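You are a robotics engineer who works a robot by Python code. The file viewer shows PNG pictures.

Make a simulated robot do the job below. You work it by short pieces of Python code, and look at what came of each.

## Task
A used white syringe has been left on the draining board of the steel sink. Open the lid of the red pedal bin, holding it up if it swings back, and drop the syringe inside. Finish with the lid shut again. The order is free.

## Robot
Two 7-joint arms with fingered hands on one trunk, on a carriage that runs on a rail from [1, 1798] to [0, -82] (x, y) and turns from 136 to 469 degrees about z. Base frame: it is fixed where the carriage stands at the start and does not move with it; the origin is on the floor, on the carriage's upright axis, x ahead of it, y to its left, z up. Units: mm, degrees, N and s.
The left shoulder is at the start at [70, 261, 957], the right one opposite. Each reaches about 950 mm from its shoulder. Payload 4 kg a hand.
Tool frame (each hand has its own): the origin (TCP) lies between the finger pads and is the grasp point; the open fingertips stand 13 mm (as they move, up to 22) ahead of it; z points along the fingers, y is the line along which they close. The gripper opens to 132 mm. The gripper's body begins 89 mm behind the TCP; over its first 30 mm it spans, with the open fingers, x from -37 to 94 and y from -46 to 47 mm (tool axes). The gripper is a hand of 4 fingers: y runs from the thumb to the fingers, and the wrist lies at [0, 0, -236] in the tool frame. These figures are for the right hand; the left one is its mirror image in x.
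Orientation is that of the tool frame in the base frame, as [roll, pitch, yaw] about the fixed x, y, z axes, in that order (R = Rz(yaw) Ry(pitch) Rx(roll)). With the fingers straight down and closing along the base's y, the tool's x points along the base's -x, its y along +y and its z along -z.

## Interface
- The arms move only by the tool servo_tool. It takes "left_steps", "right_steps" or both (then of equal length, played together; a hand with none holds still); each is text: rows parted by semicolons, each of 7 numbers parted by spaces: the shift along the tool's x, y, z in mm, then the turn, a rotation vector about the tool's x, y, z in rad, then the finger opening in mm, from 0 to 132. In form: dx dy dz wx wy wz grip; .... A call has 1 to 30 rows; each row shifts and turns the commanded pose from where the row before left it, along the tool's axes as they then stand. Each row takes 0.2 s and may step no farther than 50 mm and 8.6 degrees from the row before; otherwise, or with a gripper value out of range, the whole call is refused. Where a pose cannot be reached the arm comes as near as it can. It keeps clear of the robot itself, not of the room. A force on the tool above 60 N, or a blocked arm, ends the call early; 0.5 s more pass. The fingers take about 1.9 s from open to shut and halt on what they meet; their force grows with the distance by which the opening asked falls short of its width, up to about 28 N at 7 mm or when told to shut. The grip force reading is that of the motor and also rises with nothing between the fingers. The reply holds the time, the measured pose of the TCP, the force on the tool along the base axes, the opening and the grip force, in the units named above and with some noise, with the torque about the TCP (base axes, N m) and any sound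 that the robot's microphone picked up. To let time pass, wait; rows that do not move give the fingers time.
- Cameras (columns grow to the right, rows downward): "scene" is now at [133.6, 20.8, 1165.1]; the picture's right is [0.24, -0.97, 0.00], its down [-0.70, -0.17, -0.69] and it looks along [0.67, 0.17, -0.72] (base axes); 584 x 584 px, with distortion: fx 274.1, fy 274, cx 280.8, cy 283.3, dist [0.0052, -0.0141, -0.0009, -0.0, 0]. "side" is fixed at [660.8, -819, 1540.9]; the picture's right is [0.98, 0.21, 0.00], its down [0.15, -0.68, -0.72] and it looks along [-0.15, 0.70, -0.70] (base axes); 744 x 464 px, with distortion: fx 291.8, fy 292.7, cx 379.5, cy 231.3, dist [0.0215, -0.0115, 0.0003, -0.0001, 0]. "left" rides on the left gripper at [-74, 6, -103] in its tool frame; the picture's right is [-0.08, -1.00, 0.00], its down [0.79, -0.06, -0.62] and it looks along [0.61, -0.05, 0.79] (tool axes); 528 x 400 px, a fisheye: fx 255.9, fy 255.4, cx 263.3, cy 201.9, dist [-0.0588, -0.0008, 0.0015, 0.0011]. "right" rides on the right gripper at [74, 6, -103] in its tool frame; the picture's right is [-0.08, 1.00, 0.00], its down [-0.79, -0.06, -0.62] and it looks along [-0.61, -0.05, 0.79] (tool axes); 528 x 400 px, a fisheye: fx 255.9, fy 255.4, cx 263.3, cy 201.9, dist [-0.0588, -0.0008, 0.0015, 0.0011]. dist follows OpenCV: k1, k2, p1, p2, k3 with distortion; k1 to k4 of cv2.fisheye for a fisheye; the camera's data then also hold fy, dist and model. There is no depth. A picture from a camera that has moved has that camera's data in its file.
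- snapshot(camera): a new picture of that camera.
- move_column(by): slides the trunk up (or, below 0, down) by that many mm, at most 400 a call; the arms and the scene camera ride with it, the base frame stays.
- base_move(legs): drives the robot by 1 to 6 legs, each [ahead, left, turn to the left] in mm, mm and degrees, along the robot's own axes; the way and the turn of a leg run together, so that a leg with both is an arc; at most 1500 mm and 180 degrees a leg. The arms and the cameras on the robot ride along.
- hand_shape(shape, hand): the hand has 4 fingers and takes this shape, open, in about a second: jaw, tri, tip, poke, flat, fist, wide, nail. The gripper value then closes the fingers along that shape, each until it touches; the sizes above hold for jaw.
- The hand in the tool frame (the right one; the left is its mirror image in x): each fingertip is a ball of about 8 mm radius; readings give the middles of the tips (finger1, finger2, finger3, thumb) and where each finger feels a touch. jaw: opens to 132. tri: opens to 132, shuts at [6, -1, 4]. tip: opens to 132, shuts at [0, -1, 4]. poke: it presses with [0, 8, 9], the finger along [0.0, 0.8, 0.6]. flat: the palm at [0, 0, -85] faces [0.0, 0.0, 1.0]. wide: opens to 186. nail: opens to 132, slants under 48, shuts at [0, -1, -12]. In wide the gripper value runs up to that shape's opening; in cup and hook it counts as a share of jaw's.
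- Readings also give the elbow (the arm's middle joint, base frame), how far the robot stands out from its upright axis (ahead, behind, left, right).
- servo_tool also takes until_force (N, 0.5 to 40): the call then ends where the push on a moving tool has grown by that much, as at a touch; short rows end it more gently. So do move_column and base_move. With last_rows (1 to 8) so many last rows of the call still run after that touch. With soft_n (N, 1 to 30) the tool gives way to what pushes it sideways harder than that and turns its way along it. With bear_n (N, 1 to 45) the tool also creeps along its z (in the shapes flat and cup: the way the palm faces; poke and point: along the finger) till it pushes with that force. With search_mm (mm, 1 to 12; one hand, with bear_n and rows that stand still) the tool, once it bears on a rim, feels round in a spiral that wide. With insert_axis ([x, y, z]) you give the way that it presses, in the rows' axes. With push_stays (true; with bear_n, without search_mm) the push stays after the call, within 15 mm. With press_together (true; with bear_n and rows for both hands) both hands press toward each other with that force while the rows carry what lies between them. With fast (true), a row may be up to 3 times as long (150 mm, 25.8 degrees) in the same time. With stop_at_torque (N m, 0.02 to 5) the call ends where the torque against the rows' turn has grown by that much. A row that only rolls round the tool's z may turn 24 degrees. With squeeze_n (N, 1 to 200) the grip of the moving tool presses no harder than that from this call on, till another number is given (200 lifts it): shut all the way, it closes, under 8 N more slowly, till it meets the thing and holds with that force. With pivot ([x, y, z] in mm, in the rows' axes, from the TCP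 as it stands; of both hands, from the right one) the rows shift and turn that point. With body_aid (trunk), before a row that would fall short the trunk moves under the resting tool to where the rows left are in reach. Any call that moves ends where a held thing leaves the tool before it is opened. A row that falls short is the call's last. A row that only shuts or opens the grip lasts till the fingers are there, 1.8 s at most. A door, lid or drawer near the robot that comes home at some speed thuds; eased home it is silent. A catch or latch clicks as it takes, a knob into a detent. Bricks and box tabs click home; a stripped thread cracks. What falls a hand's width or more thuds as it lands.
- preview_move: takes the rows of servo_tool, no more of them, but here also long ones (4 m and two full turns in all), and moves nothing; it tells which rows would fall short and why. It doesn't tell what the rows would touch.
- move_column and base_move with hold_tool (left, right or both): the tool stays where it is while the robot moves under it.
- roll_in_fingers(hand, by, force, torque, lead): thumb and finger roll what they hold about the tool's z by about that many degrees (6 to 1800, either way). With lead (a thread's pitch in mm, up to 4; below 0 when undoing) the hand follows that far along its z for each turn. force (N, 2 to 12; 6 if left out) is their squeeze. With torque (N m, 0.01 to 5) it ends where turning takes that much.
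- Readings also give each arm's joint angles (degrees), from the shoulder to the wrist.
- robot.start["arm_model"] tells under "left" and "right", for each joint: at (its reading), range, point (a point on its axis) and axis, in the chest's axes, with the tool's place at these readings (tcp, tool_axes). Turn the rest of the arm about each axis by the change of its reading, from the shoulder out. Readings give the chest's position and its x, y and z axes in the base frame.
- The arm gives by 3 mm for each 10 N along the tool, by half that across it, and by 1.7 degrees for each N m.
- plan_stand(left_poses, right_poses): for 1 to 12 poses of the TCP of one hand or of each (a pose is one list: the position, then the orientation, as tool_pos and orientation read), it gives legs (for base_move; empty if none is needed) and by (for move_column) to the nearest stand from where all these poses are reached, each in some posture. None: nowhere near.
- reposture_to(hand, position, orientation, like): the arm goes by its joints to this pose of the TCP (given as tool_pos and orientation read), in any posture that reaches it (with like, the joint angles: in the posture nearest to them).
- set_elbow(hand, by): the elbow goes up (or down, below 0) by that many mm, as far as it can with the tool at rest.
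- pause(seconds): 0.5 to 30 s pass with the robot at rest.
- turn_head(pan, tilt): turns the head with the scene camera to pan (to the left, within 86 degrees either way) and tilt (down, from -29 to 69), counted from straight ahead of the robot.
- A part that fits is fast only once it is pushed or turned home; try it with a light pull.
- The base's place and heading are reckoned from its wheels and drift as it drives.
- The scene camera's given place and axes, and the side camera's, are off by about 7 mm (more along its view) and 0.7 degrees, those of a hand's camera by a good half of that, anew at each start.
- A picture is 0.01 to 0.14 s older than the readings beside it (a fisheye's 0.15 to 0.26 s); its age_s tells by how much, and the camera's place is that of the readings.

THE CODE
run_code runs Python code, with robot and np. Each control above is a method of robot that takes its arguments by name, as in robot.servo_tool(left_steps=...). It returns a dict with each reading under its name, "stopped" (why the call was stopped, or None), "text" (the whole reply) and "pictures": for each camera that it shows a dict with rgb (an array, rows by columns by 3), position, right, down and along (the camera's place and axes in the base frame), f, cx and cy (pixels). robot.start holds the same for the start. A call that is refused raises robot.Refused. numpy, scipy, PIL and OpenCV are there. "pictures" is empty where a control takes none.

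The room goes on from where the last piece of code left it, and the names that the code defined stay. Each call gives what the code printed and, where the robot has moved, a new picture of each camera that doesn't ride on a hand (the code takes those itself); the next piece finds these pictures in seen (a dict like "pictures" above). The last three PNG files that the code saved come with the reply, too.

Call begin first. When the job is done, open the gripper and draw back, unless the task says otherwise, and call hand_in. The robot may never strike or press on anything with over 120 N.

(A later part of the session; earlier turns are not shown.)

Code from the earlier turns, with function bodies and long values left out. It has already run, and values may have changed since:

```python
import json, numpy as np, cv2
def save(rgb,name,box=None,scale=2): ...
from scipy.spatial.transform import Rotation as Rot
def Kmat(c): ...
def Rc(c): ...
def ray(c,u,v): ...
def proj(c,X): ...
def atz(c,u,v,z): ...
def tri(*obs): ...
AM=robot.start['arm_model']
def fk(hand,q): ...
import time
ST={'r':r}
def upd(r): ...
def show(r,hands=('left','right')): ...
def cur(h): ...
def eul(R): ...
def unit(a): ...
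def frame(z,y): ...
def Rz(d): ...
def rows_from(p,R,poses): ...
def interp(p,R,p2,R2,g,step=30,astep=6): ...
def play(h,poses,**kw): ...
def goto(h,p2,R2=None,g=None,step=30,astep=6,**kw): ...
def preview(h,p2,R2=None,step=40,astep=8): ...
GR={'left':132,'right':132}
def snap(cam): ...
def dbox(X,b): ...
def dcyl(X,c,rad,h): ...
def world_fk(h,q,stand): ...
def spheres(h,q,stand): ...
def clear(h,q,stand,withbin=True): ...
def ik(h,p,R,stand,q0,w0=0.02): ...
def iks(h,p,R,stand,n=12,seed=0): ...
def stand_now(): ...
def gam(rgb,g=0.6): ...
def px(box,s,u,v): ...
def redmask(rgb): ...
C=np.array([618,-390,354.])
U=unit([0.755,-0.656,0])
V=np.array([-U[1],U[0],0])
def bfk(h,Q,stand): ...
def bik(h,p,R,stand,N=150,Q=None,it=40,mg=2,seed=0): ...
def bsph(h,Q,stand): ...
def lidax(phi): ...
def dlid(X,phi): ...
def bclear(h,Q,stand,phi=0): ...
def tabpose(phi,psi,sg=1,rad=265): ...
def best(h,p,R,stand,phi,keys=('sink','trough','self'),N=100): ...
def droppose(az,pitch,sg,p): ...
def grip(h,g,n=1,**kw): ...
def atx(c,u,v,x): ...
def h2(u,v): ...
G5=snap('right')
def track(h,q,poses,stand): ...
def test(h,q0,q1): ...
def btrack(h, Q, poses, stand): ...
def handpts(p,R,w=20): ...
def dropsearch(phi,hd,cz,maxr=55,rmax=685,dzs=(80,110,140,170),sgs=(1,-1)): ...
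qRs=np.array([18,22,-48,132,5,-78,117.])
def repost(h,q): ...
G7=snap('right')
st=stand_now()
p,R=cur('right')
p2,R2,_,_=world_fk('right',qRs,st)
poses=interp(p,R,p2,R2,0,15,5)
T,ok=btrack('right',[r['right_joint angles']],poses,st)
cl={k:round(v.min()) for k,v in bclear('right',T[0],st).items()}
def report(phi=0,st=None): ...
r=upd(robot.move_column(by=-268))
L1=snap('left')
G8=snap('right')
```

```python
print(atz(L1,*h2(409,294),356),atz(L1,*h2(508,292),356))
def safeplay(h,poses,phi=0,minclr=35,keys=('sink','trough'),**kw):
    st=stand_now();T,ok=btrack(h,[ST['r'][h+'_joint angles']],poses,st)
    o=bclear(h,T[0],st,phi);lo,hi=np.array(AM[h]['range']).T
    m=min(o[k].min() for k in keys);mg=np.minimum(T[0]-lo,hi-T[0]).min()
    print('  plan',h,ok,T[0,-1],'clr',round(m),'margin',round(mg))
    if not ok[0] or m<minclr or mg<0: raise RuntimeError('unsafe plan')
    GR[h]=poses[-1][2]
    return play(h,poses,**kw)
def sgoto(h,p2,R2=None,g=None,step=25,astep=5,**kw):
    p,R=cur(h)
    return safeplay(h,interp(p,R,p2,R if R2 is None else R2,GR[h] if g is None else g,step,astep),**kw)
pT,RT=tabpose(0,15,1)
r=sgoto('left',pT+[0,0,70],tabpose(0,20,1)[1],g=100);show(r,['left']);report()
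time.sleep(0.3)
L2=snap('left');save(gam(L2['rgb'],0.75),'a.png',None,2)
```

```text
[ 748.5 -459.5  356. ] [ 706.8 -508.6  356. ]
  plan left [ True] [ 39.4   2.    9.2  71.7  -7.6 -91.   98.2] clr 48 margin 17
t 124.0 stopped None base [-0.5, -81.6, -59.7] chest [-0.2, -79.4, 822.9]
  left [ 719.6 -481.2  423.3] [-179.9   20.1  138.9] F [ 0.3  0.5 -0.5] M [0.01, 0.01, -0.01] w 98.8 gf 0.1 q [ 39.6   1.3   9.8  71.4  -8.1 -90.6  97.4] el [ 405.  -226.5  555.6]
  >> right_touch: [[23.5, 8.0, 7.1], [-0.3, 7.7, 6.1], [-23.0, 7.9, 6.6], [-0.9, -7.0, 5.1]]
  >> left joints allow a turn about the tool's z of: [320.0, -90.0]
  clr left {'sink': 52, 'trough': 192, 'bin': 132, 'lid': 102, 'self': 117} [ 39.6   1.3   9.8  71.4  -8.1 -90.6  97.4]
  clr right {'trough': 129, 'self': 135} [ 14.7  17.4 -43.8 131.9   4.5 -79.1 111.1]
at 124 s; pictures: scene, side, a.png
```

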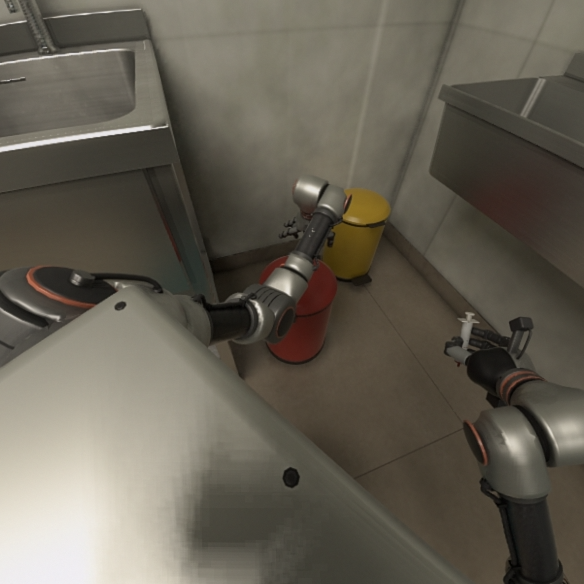

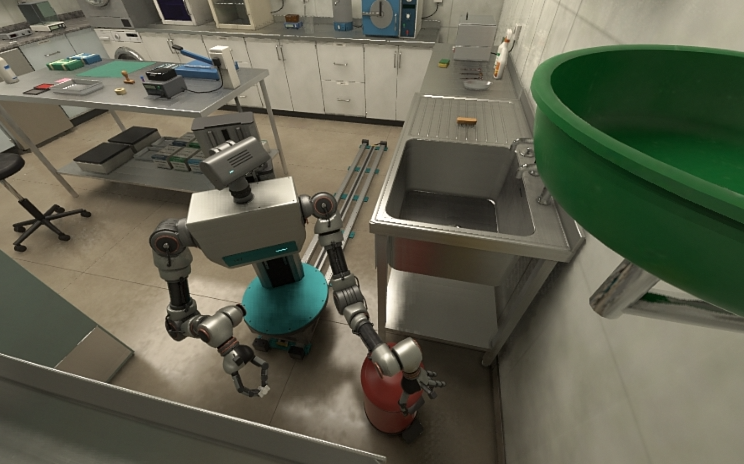

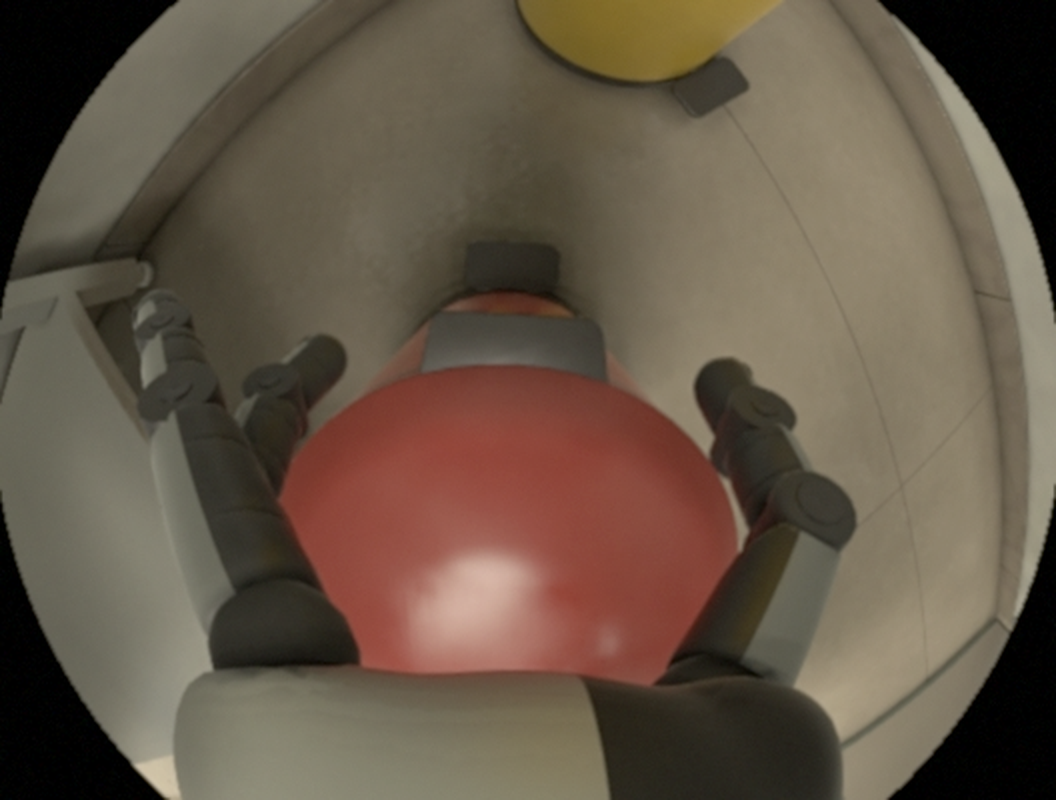

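```python
save(gam(L1['rgb'],0.6),'a.png',(190,135,270,175),12)
save(gam(L2['rgb'],0.6),'b.png',(200,140,320,205),9)
a=tri((L1,*h2(409,294)),(L2,*h2(432,310)));b=tri((L1,*h2(508,292)),(L2,*h2(601,320)))
a2=tri((L1,*h2(401,326)),(L2,*h2(420,373)));b2=tri((L1,*h2(517,325)),(L2,*h2(608,382)))
for x in (a,b,a2,b2): print(x,'u,v',(x[0]-C)@U,(x[0]-C)@V)
x=atz(L2,*h2(515,364),356);print(x,(x-C)@U)
```

```text
(array([ 749.8, -459.8,  353.3]), array([0.1, 0.1])) u,v 145.2748514807186 33.780615840529386
(array([ 707.4, -508.9,  354.2]), array([0.2, 0.2])) u,v 145.4828843718791 -31.143909092419022
(array([ 733.7, -441.7,  357.8]), array([0.4, 0.4])) u,v 121.2320974378969 36.876835850940225
(array([ 685.9, -497.3,  356.4]), array([0.6, 0.6])) u,v 121.6416601017941 -36.435885219921495
[ 713.9 -472.1  356. ] 126.27289024888628
at 124 s; pictures: a.png, b.png
```

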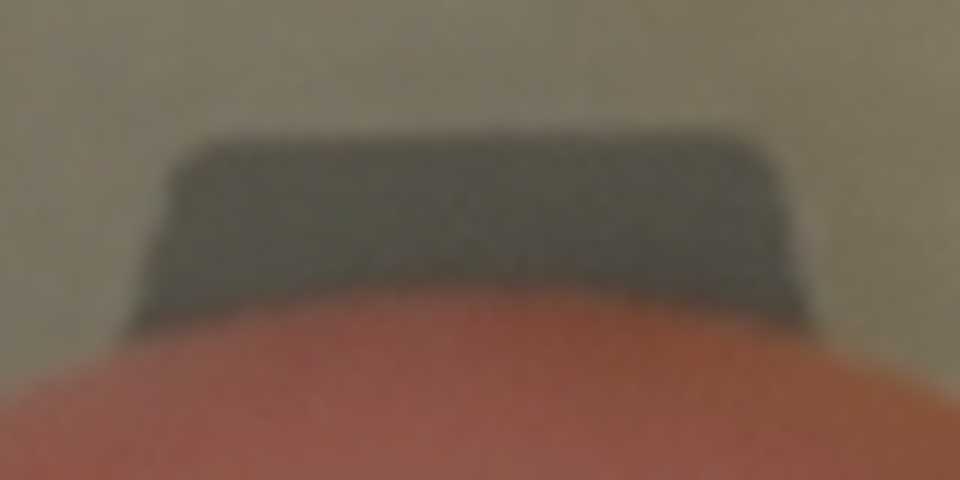

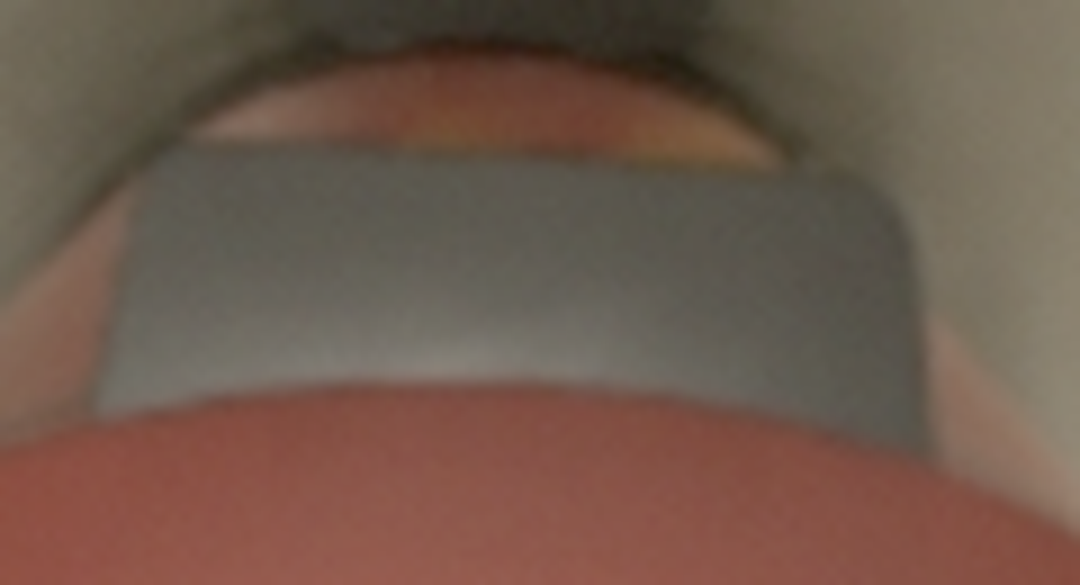

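```python
pG=C+133*U+1*V;pG[2]=355
RG=tabpose(0,16,1)[1]
r=sgoto('left',pG+[0,0,25],RG,g=88,step=20)
r=sgoto('left',pG,RG,g=88,step=5,until_force=4);show(r,['left']);report()
p,R=cur('left')
for f in r['left_fingertips']:
    x=p+R@np.array(f);print('tip u,v,z',np.array([(x-C)@U,(x-C)@V,x[2]]))
time.sleep(0.2)
L3=snap('left');save(gam(L3['rgb'],0.7),'a.png',(120,90,410,290),4)
c=snap('right');save(gam(c['rgb'],0.7),'b.png',None,2)
```

```text
plan left [ True] [ 39.9   2.2   9.9  64.   -7.1 -87.8  98.3] clr 46 margin 25
  plan left [ True] [ 39.    3.    8.9  61.   -6.  -84.2  99.2] clr 42 margin 26
t 126.8 stopped None base [-0.5, -81.6, -59.7] chest [-1.0, -80.2, 822.5]
  left [ 717.5 -478.   353.2] [179.9  15.9 138.8] F [0.2 0.  0.5] M [0.0, 0.0, 0.01] w 87.2 gf 0.1 q [ 39.3   2.6   8.8  60.5  -6.3 -84.   99.2] el [ 410.3 -223.2  553.4]
  >> right_touch: [[22.8, 9.1, 6.9], [0.3, 8.1, 6.3], [-22.9, 7.8, 7.3], [-0.6, -7.2, 4.5]]
  >> left joints allow a turn about the tool's z of: [320.0, -90.0]
  clr left {'sink': 45, 'trough': 194, 'bin': 66, 'lid': 36, 'self': 121} [ 39.3   2.6   8.8  60.5  -6.3 -84.   99.2]
  clr right {'trough': 129, 'self': 135} [ 14.8  17.3 -43.8 132.    4.6 -79.4 111.1]
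tip u,v,z [151.8  98.6 369.1]
tip u,v,z [135.1  51.9 348.3]
tip u,v,z [108.2 101.3 359.1]
tip u,v,z [133.9 -54.5 348.8]
at 127 s; pictures: scene, side, a.png, b.png
```

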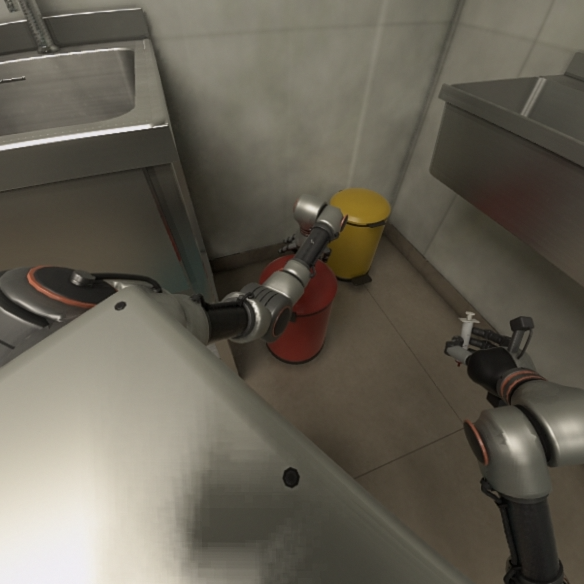

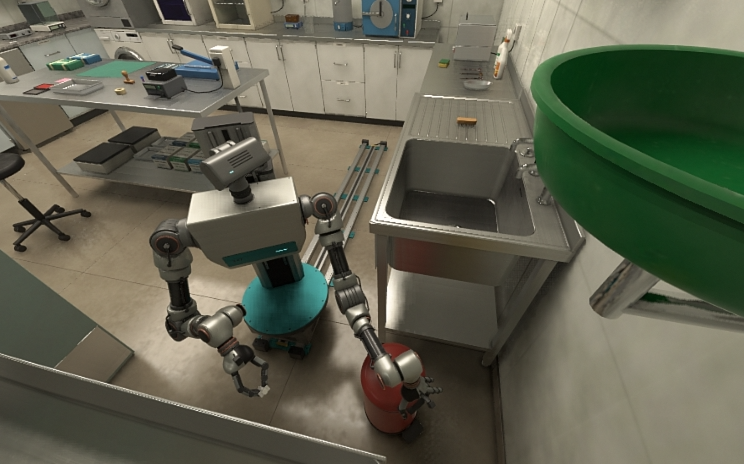

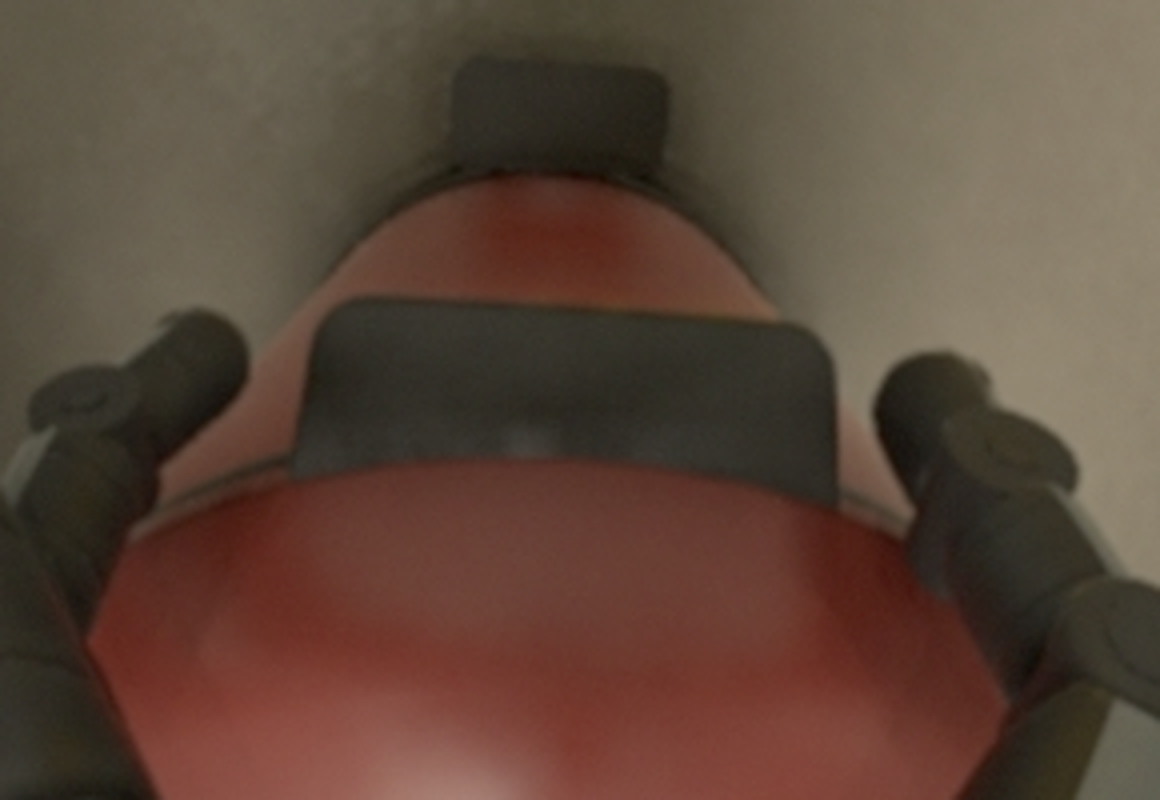

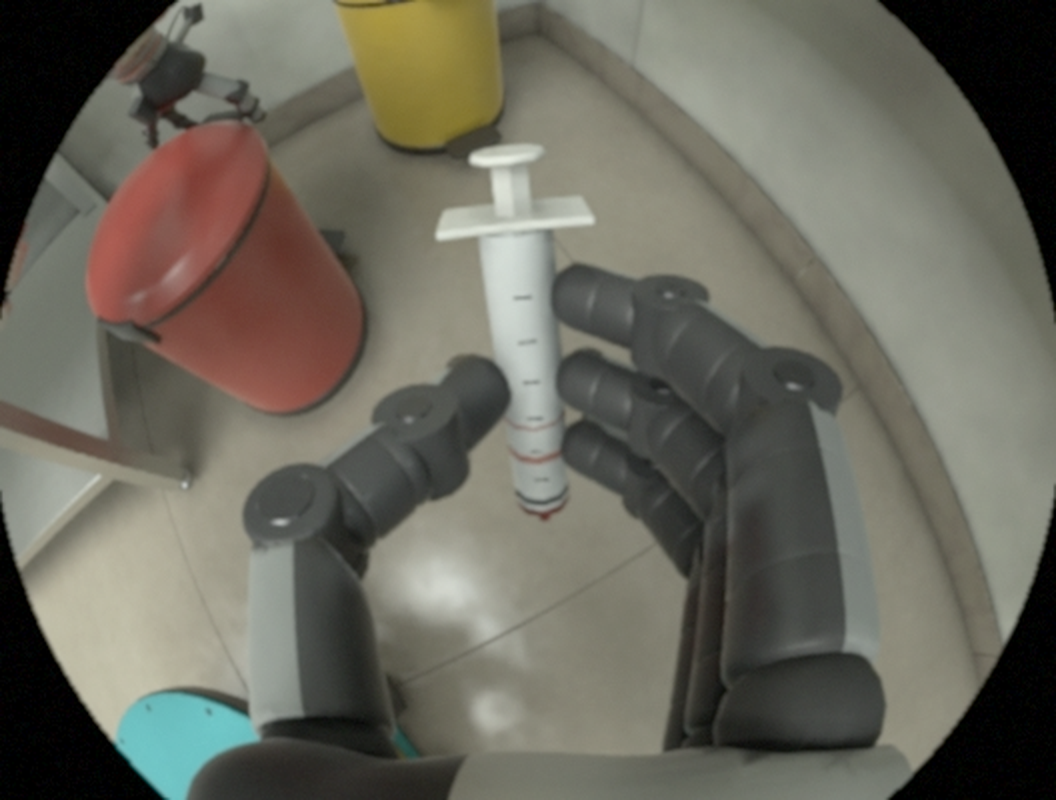

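```python
GR['left']=54
r=upd(robot.servo_tool(left_steps='0 1.2 0 0 0 0 78;0 0 0 0 0 0 70;0 0 0 0 0 0 54;0 0 0 0 0 0 54',squeeze_n=12));show(r);print(r['left_fingertips'])
L4=snap('left');save(gam(L4['rgb'],0.7),'a.png',(120,90,410,290),4)
```

```text
t 129.0 stopped None base [-0.5, -81.6, -59.7] chest [-0.9, -80.3, 822.5]
  left [ 719.6 -477.6  352.5] [-179.9   15.9  138.9] F [-0.3 -1.9  0.5] M [-0.04, 0.08, 0.08] w 64.7 gf 12.1 q [ 39.3   2.6   8.8  60.4  -6.1 -83.9  99.2] el [ 410.2 -219.4  555.6]
  right [ 219.3 -581.8  536.3] [175.8 -53.1 -24.4] F [-0.6 -0.3 -0.5] M [-0.01, -0.01, 0.02] w 13.5 gf 8.0 q [ 14.8  17.3 -43.8 132.    4.6 -79.4 111.1] el [-210.5 -417.   477.6]
  >> left_mean force: [1.23, -0.7, -0.18]
  >> left_touch: [-, [0.1, 35.2, 0.8], -, [0.7, -37.0, 1.1]]
  >> right_mean force: [-0.25, -0.29, -0.45]
  >> right_touch: [[22.5, 8.1, 7.0], [0.4, 7.6, 6.2], [-23.2, 7.8, 7.1], [0.1, -7.6, 4.4]]
  >> left joints allow a turn about the tool's z of: [320.0, -90.0]
[[-23.2, 86.1, 1.3], [0.5, 39.4, 5.1], [23.4, 89.9, -1.7], [-0.1, -43.7, 3.2]]
at 129 s; pictures: scene, side, a.png
```

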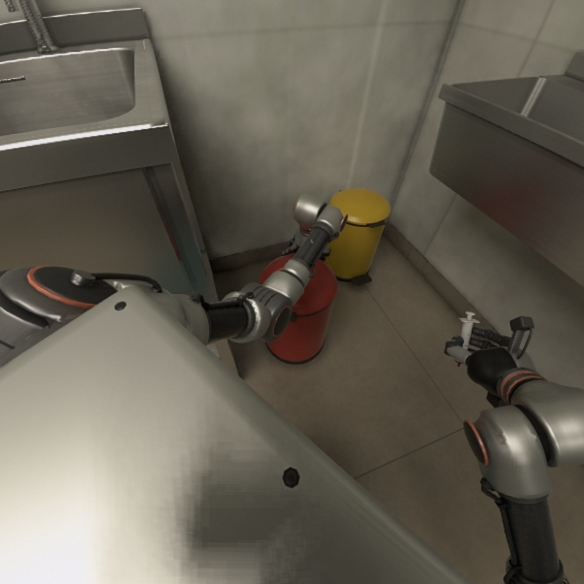

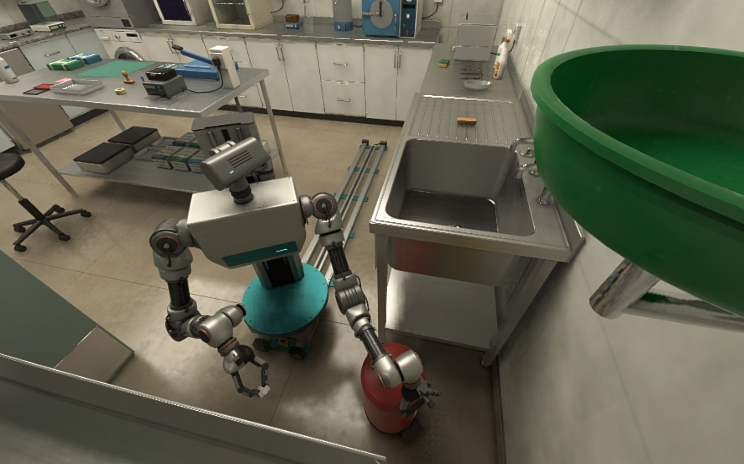

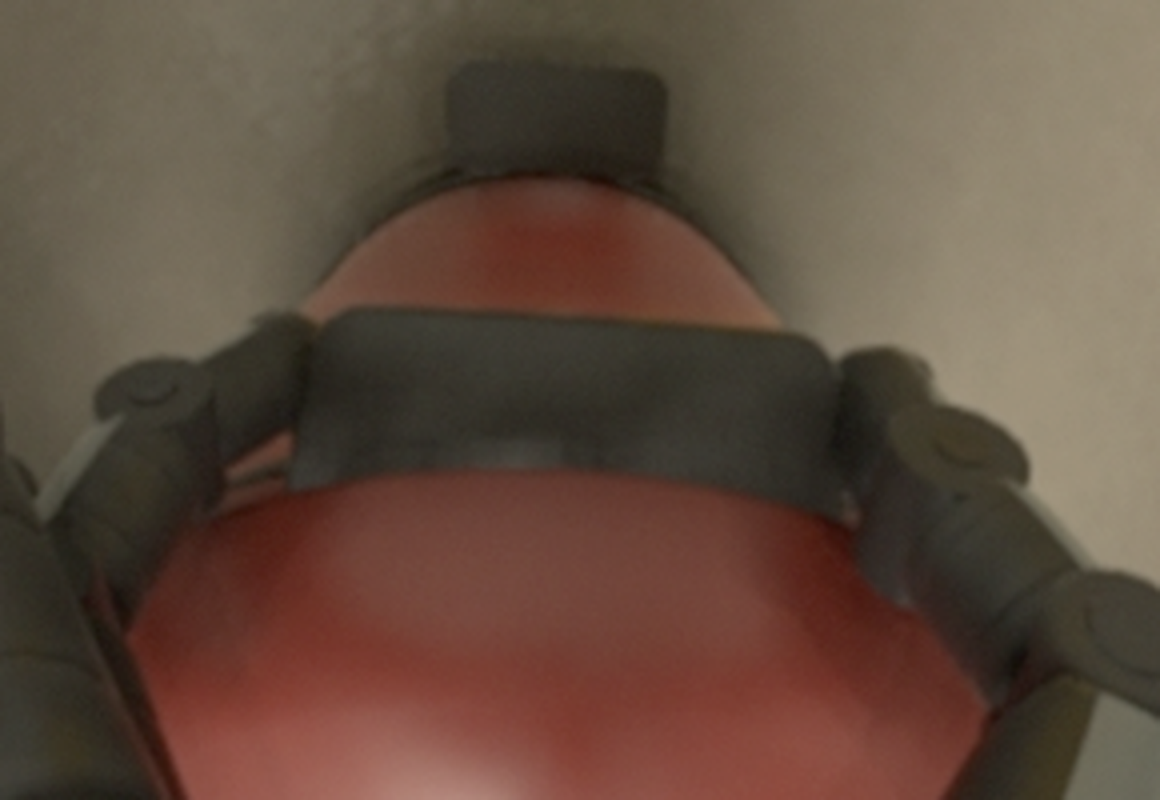

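```python
p0,R0L=cur('left');P0=p0+R0L@[0,0,2]
HG=C-128*U;HG[2]=354
LID={'phi':0.,'dr':0.,'dv':0.}
def rotV(deg): return Rot.from_rotvec(-V*np.radians(deg)).as_matrix()
print(rotV(90)@U)
def psiof(phi): return 36*phi/75
def lidpose(phi,dr=0,dv=0):
    R=rotV(psiof(phi))@R0L;a,n=lidax(phi)
    return HG+rotV(phi)@(P0-HG)+dr*a+dv*V-R@[0,0,2],R
def lidstep(phi2,dr=None,dv=None,dphi=3,minclr=30,**kw):
    f1=LID['phi'];n=max(1,int(np.ceil(abs(phi2-f1)/dphi)))
    dr=LID['dr'] if dr is None else dr;dv=LID['dv'] if dv is None else dv
    poses=[(*lidpose(f1+(phi2-f1)*k/n,LID['dr']+(dr-LID['dr'])*k/n,LID['dv']+(dv-LID['dv'])*k/n),GR['left']) for k in range(1,n+1)]
    st=stand_now();T,ok=btrack('left',[ST['r']['left_joint angles']],poses,st);m=bclear('left',T[0],st)['sink'].min()
    if m<minclr or not ok[0]: raise RuntimeError('clearance %d'%m)
    rows=rows_from(*lidpose(f1,LID['dr'],LID['dv']),poses)+['0 0 0 0 0 0 %.1f'%GR['left']]*3
    r=upd(robot.servo_tool(left_steps=';'.join(rows),**kw));LID.update(phi=phi2,dr=dr,dv=dv)
    return lidrep()
def lidrep():
    r=ST['r'];F=np.array(r.get('left_mean force',r['left_ft_force']),float);a,n=lidax(LID['phi'])
    p,R=cur('left');pe=lidpose(LID['phi'],LID['dr'],LID['dv'])[0]
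    print('phi',LID['phi'],'t',r['time'],r['stopped'],'F radial,normal,side',np.round([F@a,F@n,F@V],2),'poserr',np.array([(p-pe)@a,(p-pe)@n,(p-pe)@V]),'w',r['left_grip_width'],r['left_gripper_force'],r.get('left_touch'),'Rw',r['right_grip_width'])
    print('   q',np.array(r['left_joint angles']),'sink',bclear('left',r['left_joint angles'],stand_now())['sink'],[l for l in r['text'].split('\n') if 'sound' in l or 'reach' in l])
    return np.array([F@a,F@n,F@V])
F=lidstep(12,dr=0.3)
print(ST['r']['left_fingertips'])
save(gam(snap('left')['rgb'],0.7),'a.png',(120,90,410,290),4)
save(gam(snap('right')['rgb'],0.7),'b.png',(20,0,220,220),4)
```

```text
[ 0. -0.  1.]
phi 12 t 130.5 None F radial,normal,side [-1.5 -1.1 -3. ] poserr [-2.3  1.5  0.7] w 63.6 12.3 [None, [0.5, 33.9, -0.3], None, [0.6, -39.3, 0.7]] Rw 13.5
   q [ 36.3   0.8   9.8  74.5  -8.3 -88.9  97.5] sink [52.6] []
[[-22.9, 81.1, 4.2], [0.0, 36.3, 4.2], [23.7, 87.8, -1.5], [0.5, -44.8, 3.4]]
at 131 s; pictures: scene, side, a.png, b.png
```

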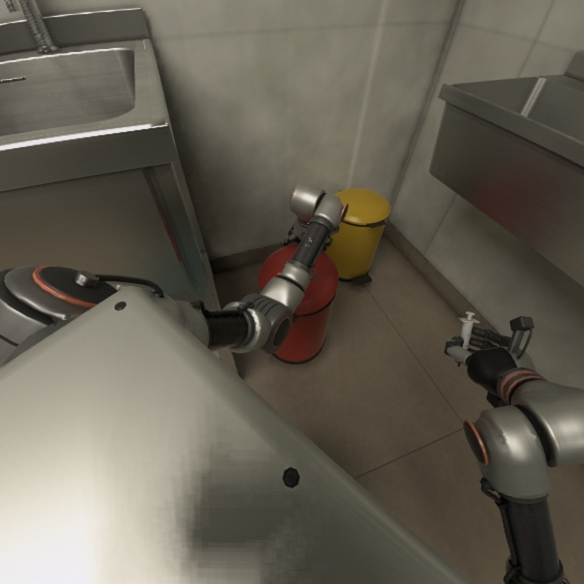

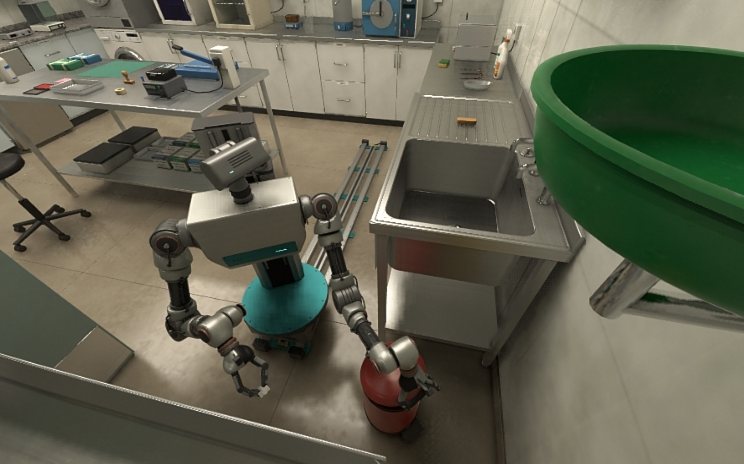

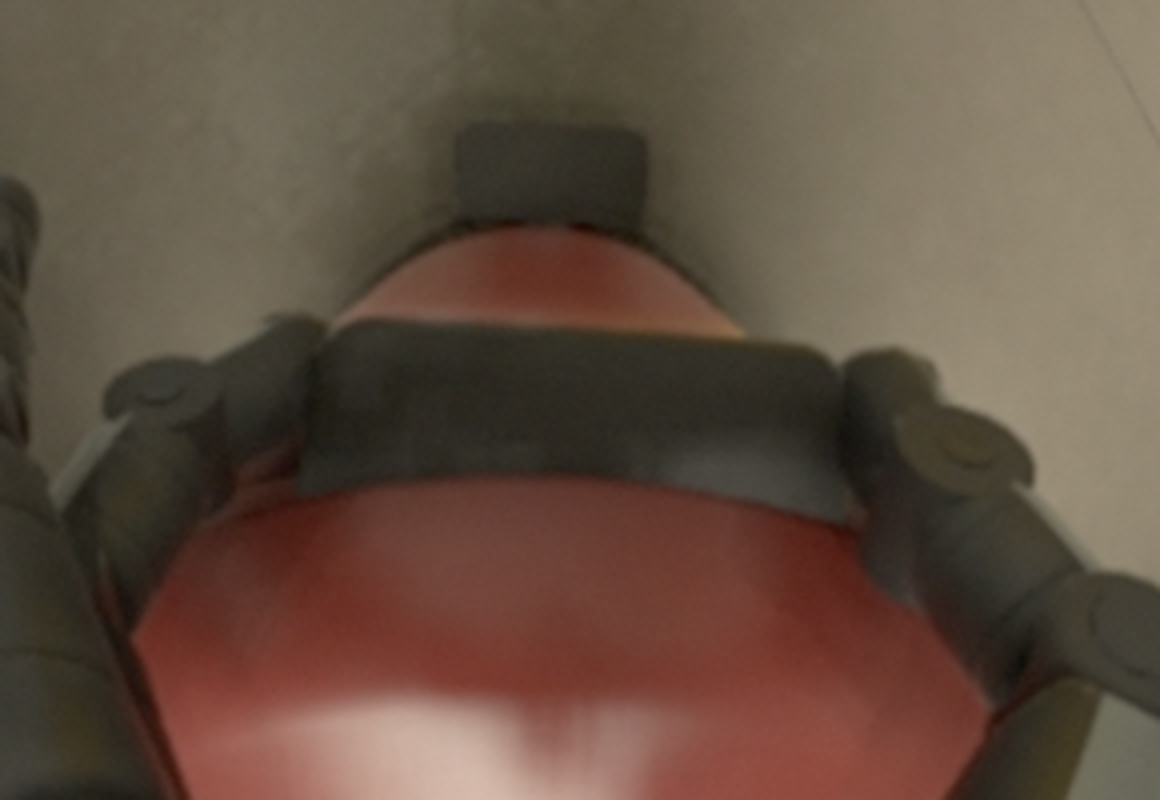

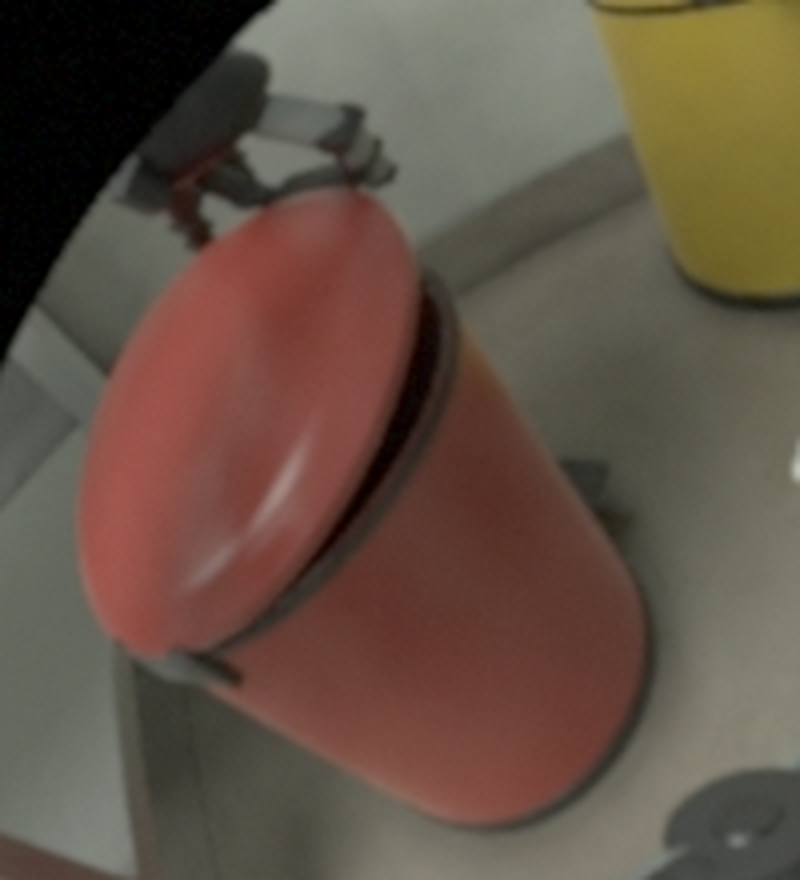

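```python
def lidgo(phis,k=0.6):
    global F
    for f in phis:
        F=lidstep(f,dr=LID['dr']+np.clip(k*F[0],-2.5,2.5),dv=LID['dv']+np.clip(k*F[2],-2.5,2.5))
        t=ST['r'].get('left_touch')
        if ST['r']['stopped'] or abs(F).max()>5 or not t or t[1] is None or t[3] is None: print('halt');break
lidgo([24,36,48])
print(LID,ST['r']['left_fingertips'])
save(gam(snap('left')['rgb'],0.7),'a.png',(120,90,410,290),4)
save(gam(snap('right')['rgb'],0.7),'b.png',None,2)
```

```text
phi 24 t 132.0 None F radial,normal,side [-0.8 -0.7  2.2] poserr [-0.6  2.1  0.7] w 61.9 12.1 [None, [0.6, 36.1, -1.1], None, [1.2, -36.8, -1.0]] Rw 13.5
   q [ 33.3  -0.8   9.1  87.6 -10.  -93.4  96.4] sink [61.8] []
phi 36 t 133.9 None F radial,normal,side [ 0.9 -0.7 -3.1] poserr [ 2.   4.1 -1.3] w 54.6 2.5 [None, [1.1, 34.8, -8.7], None, [1.5, -36.3, -7.8]] Rw 13.5
   q [ 30.5  -3.1   8.8 100.5 -12.5 -97.2  94.9] sink [77.4] []
phi 48 t 135.8 None F radial,normal,side [-0.4 -0.4 -0.9] poserr [ 1.1  3.  -0.7] w 51.8 1.0 [None, [1.7, 35.7, -10.2], None, [2.7, -34.4, -8.8]] Rw 13.5
   q [ 26.9  -4.8   6.7 112.9 -15.  -99.9  94. ] sink [91.3] []
{'phi': 48, 'dr': np.float64(-0.5187147959578308), 'dv': np.float64(-2.3351565422772462)} [[-22.8, 91.5, -4.3], [0.0, 31.2, 5.1], [22.9, 91.2, -3.2], [0.3, -38.1, 4.2]]
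at 136 s; pictures: scene, side, a.png, b.png
```

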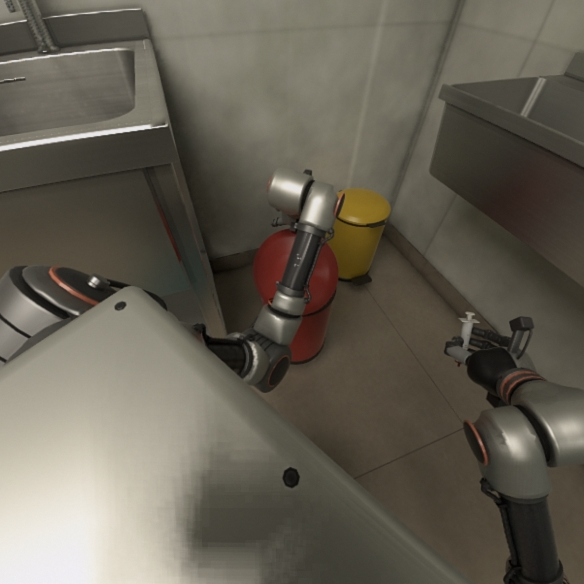

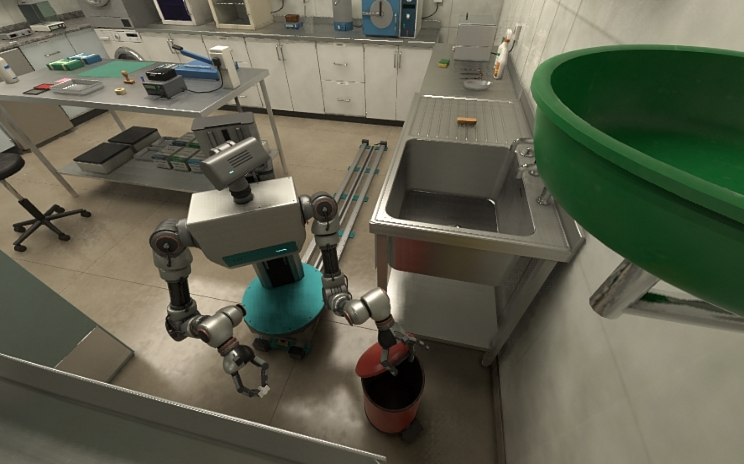

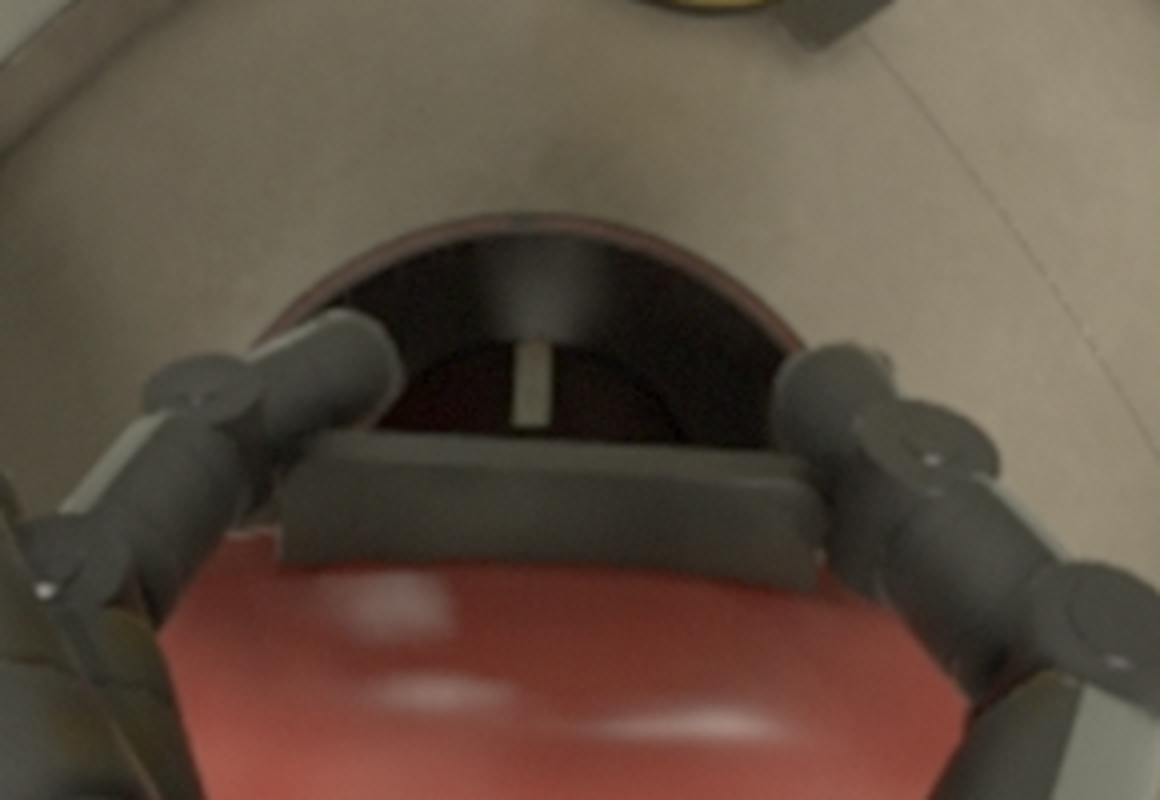

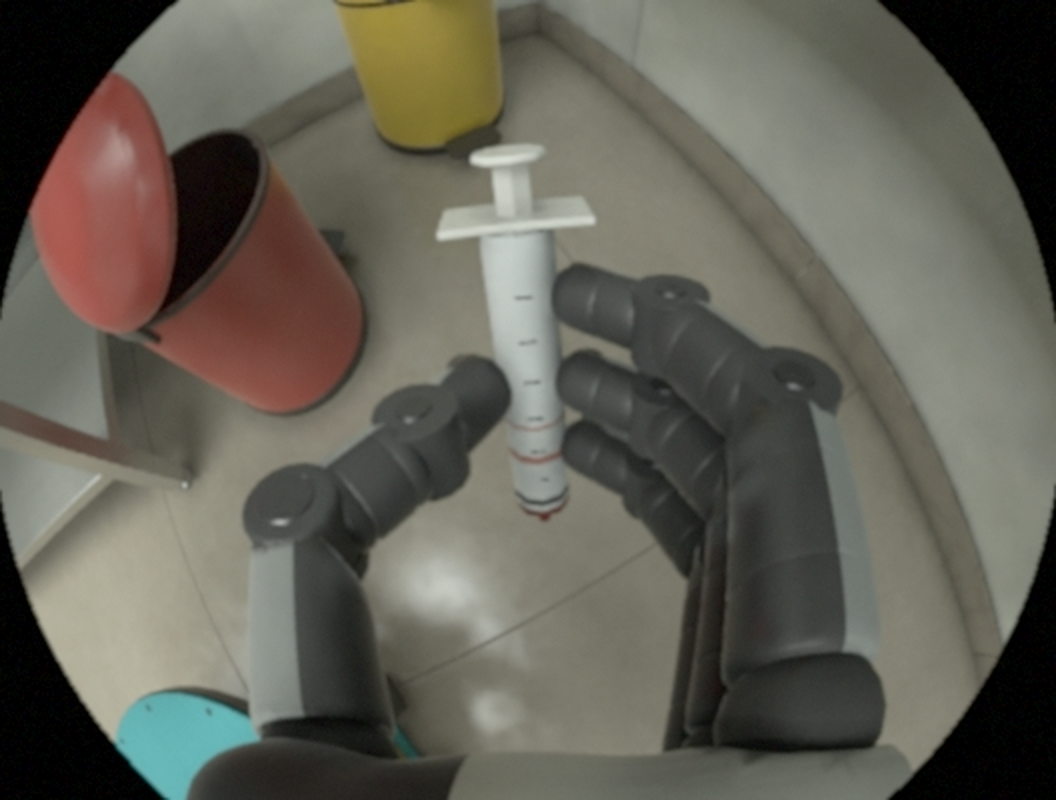

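```python
def tabloc(c,pa,pb,w=65):
    p,R=cur('left');o,d1=ray(c,*pa);_,d2=ray(c,*pb);y=R[:,1]
    x1=d1-y*(d1@y);x2=d2-y*(d2@y);e1=d1/np.linalg.norm(x1);e2=d2/np.linalg.norm(x2)
    s=w/abs((e1-e2)@y);X=o+s*(e1+e2)/2
    return X,R.T@(X-p)
L5=snap('left');save(gam(L5['rgb'],0.6),'a.png',(160,150,360,260),6)
X,t=tabloc(L5,px((120,90),4,305,470),px((120,90),4,825,490),66);print('edge world',X,'tool',t,'radius',np.linalg.norm((X-HG)-V*((X-HG)@V)),'angle',np.degrees(np.arctan2((X-HG)[2],(X-HG)@U)))
keep=ST['r'];ST['r']=dict(keep);ST['r']['left_tool_pos']=list(p0);ST['r']['left_orientation']=eul(R0L)
X,t=tabloc(L4,px((120,90),4,318,310),px((120,90),4,832,340),66);print('closed: edge world',X,'tool',t,'radius',np.linalg.norm((X-HG)-V*((X-HG)@V)))
ST['r']=keep
```

```text
edge world [ 644.2 -416.3  551.6] tool [ 7.6 -0.2 -6.9] radius 257.3956737467504 angle 50.131524101715556
closed: edge world [ 726.3 -483.8  347.8] tool [-7.4 -0.2  7. ] radius 271.2974967058001
at 136 s; pictures: a.png
```

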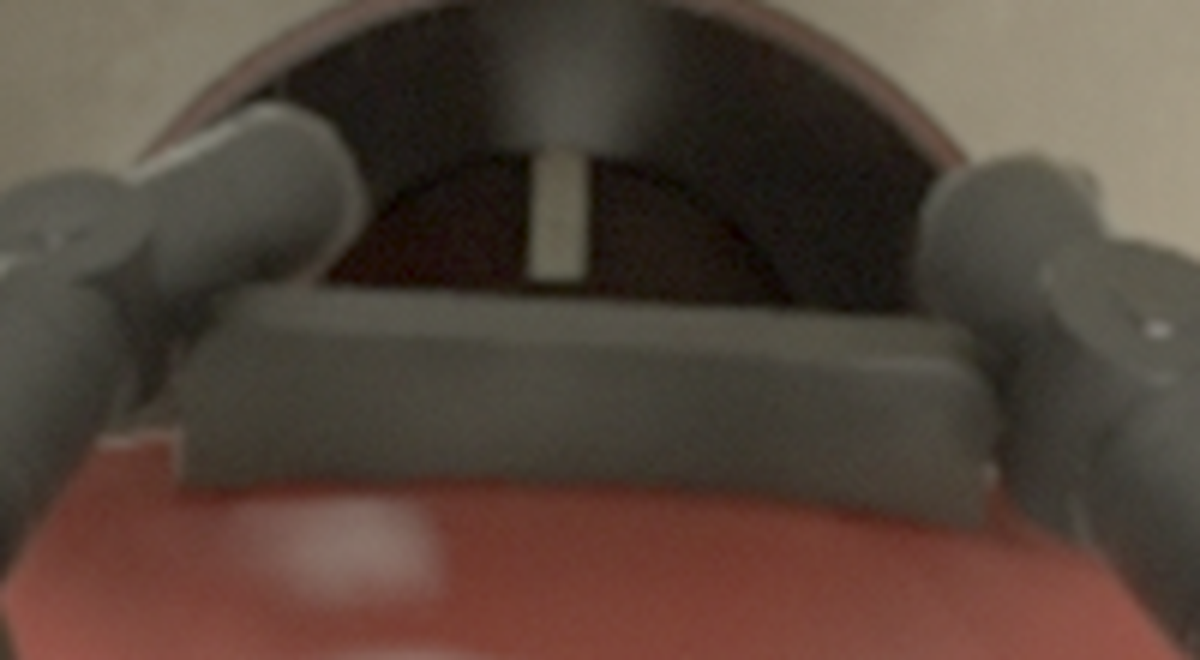

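```python
f=LID['phi'];poses=[(*lidpose(f,LID['dr']-9*k/4,LID['dv']),54) for k in range(1,5)]
rows=rows_from(*lidpose(f,LID['dr'],LID['dv']),poses)+['0 0 0 0 0 0 54']*3
r=upd(robot.servo_tool(left_steps=';'.join(rows)));LID['dr']-=9;F=lidrep()
L6=snap('left');save(gam(L6['rgb'],0.6),'a.png',(160,150,360,260),6)
G9=snap('right');save(gam(G9['rgb'],0.6),'b.png',(20,20,220,220),5)
```

```text
phi 48 t 137.7 None F radial,normal,side [ 3.6 -0.5 -3.5] poserr [2.  3.  0.4] w 53.5 0.9 [None, [2.3, 36.1, -12.4], None, [2.2, -35.7, -11.5]] Rw 13.5
   q [ 25.7  -5.1   6.8 113.5 -15.2 -99.4  94. ] sink [91.9] []
at 138 s; pictures: scene, side, a.png, b.png
```

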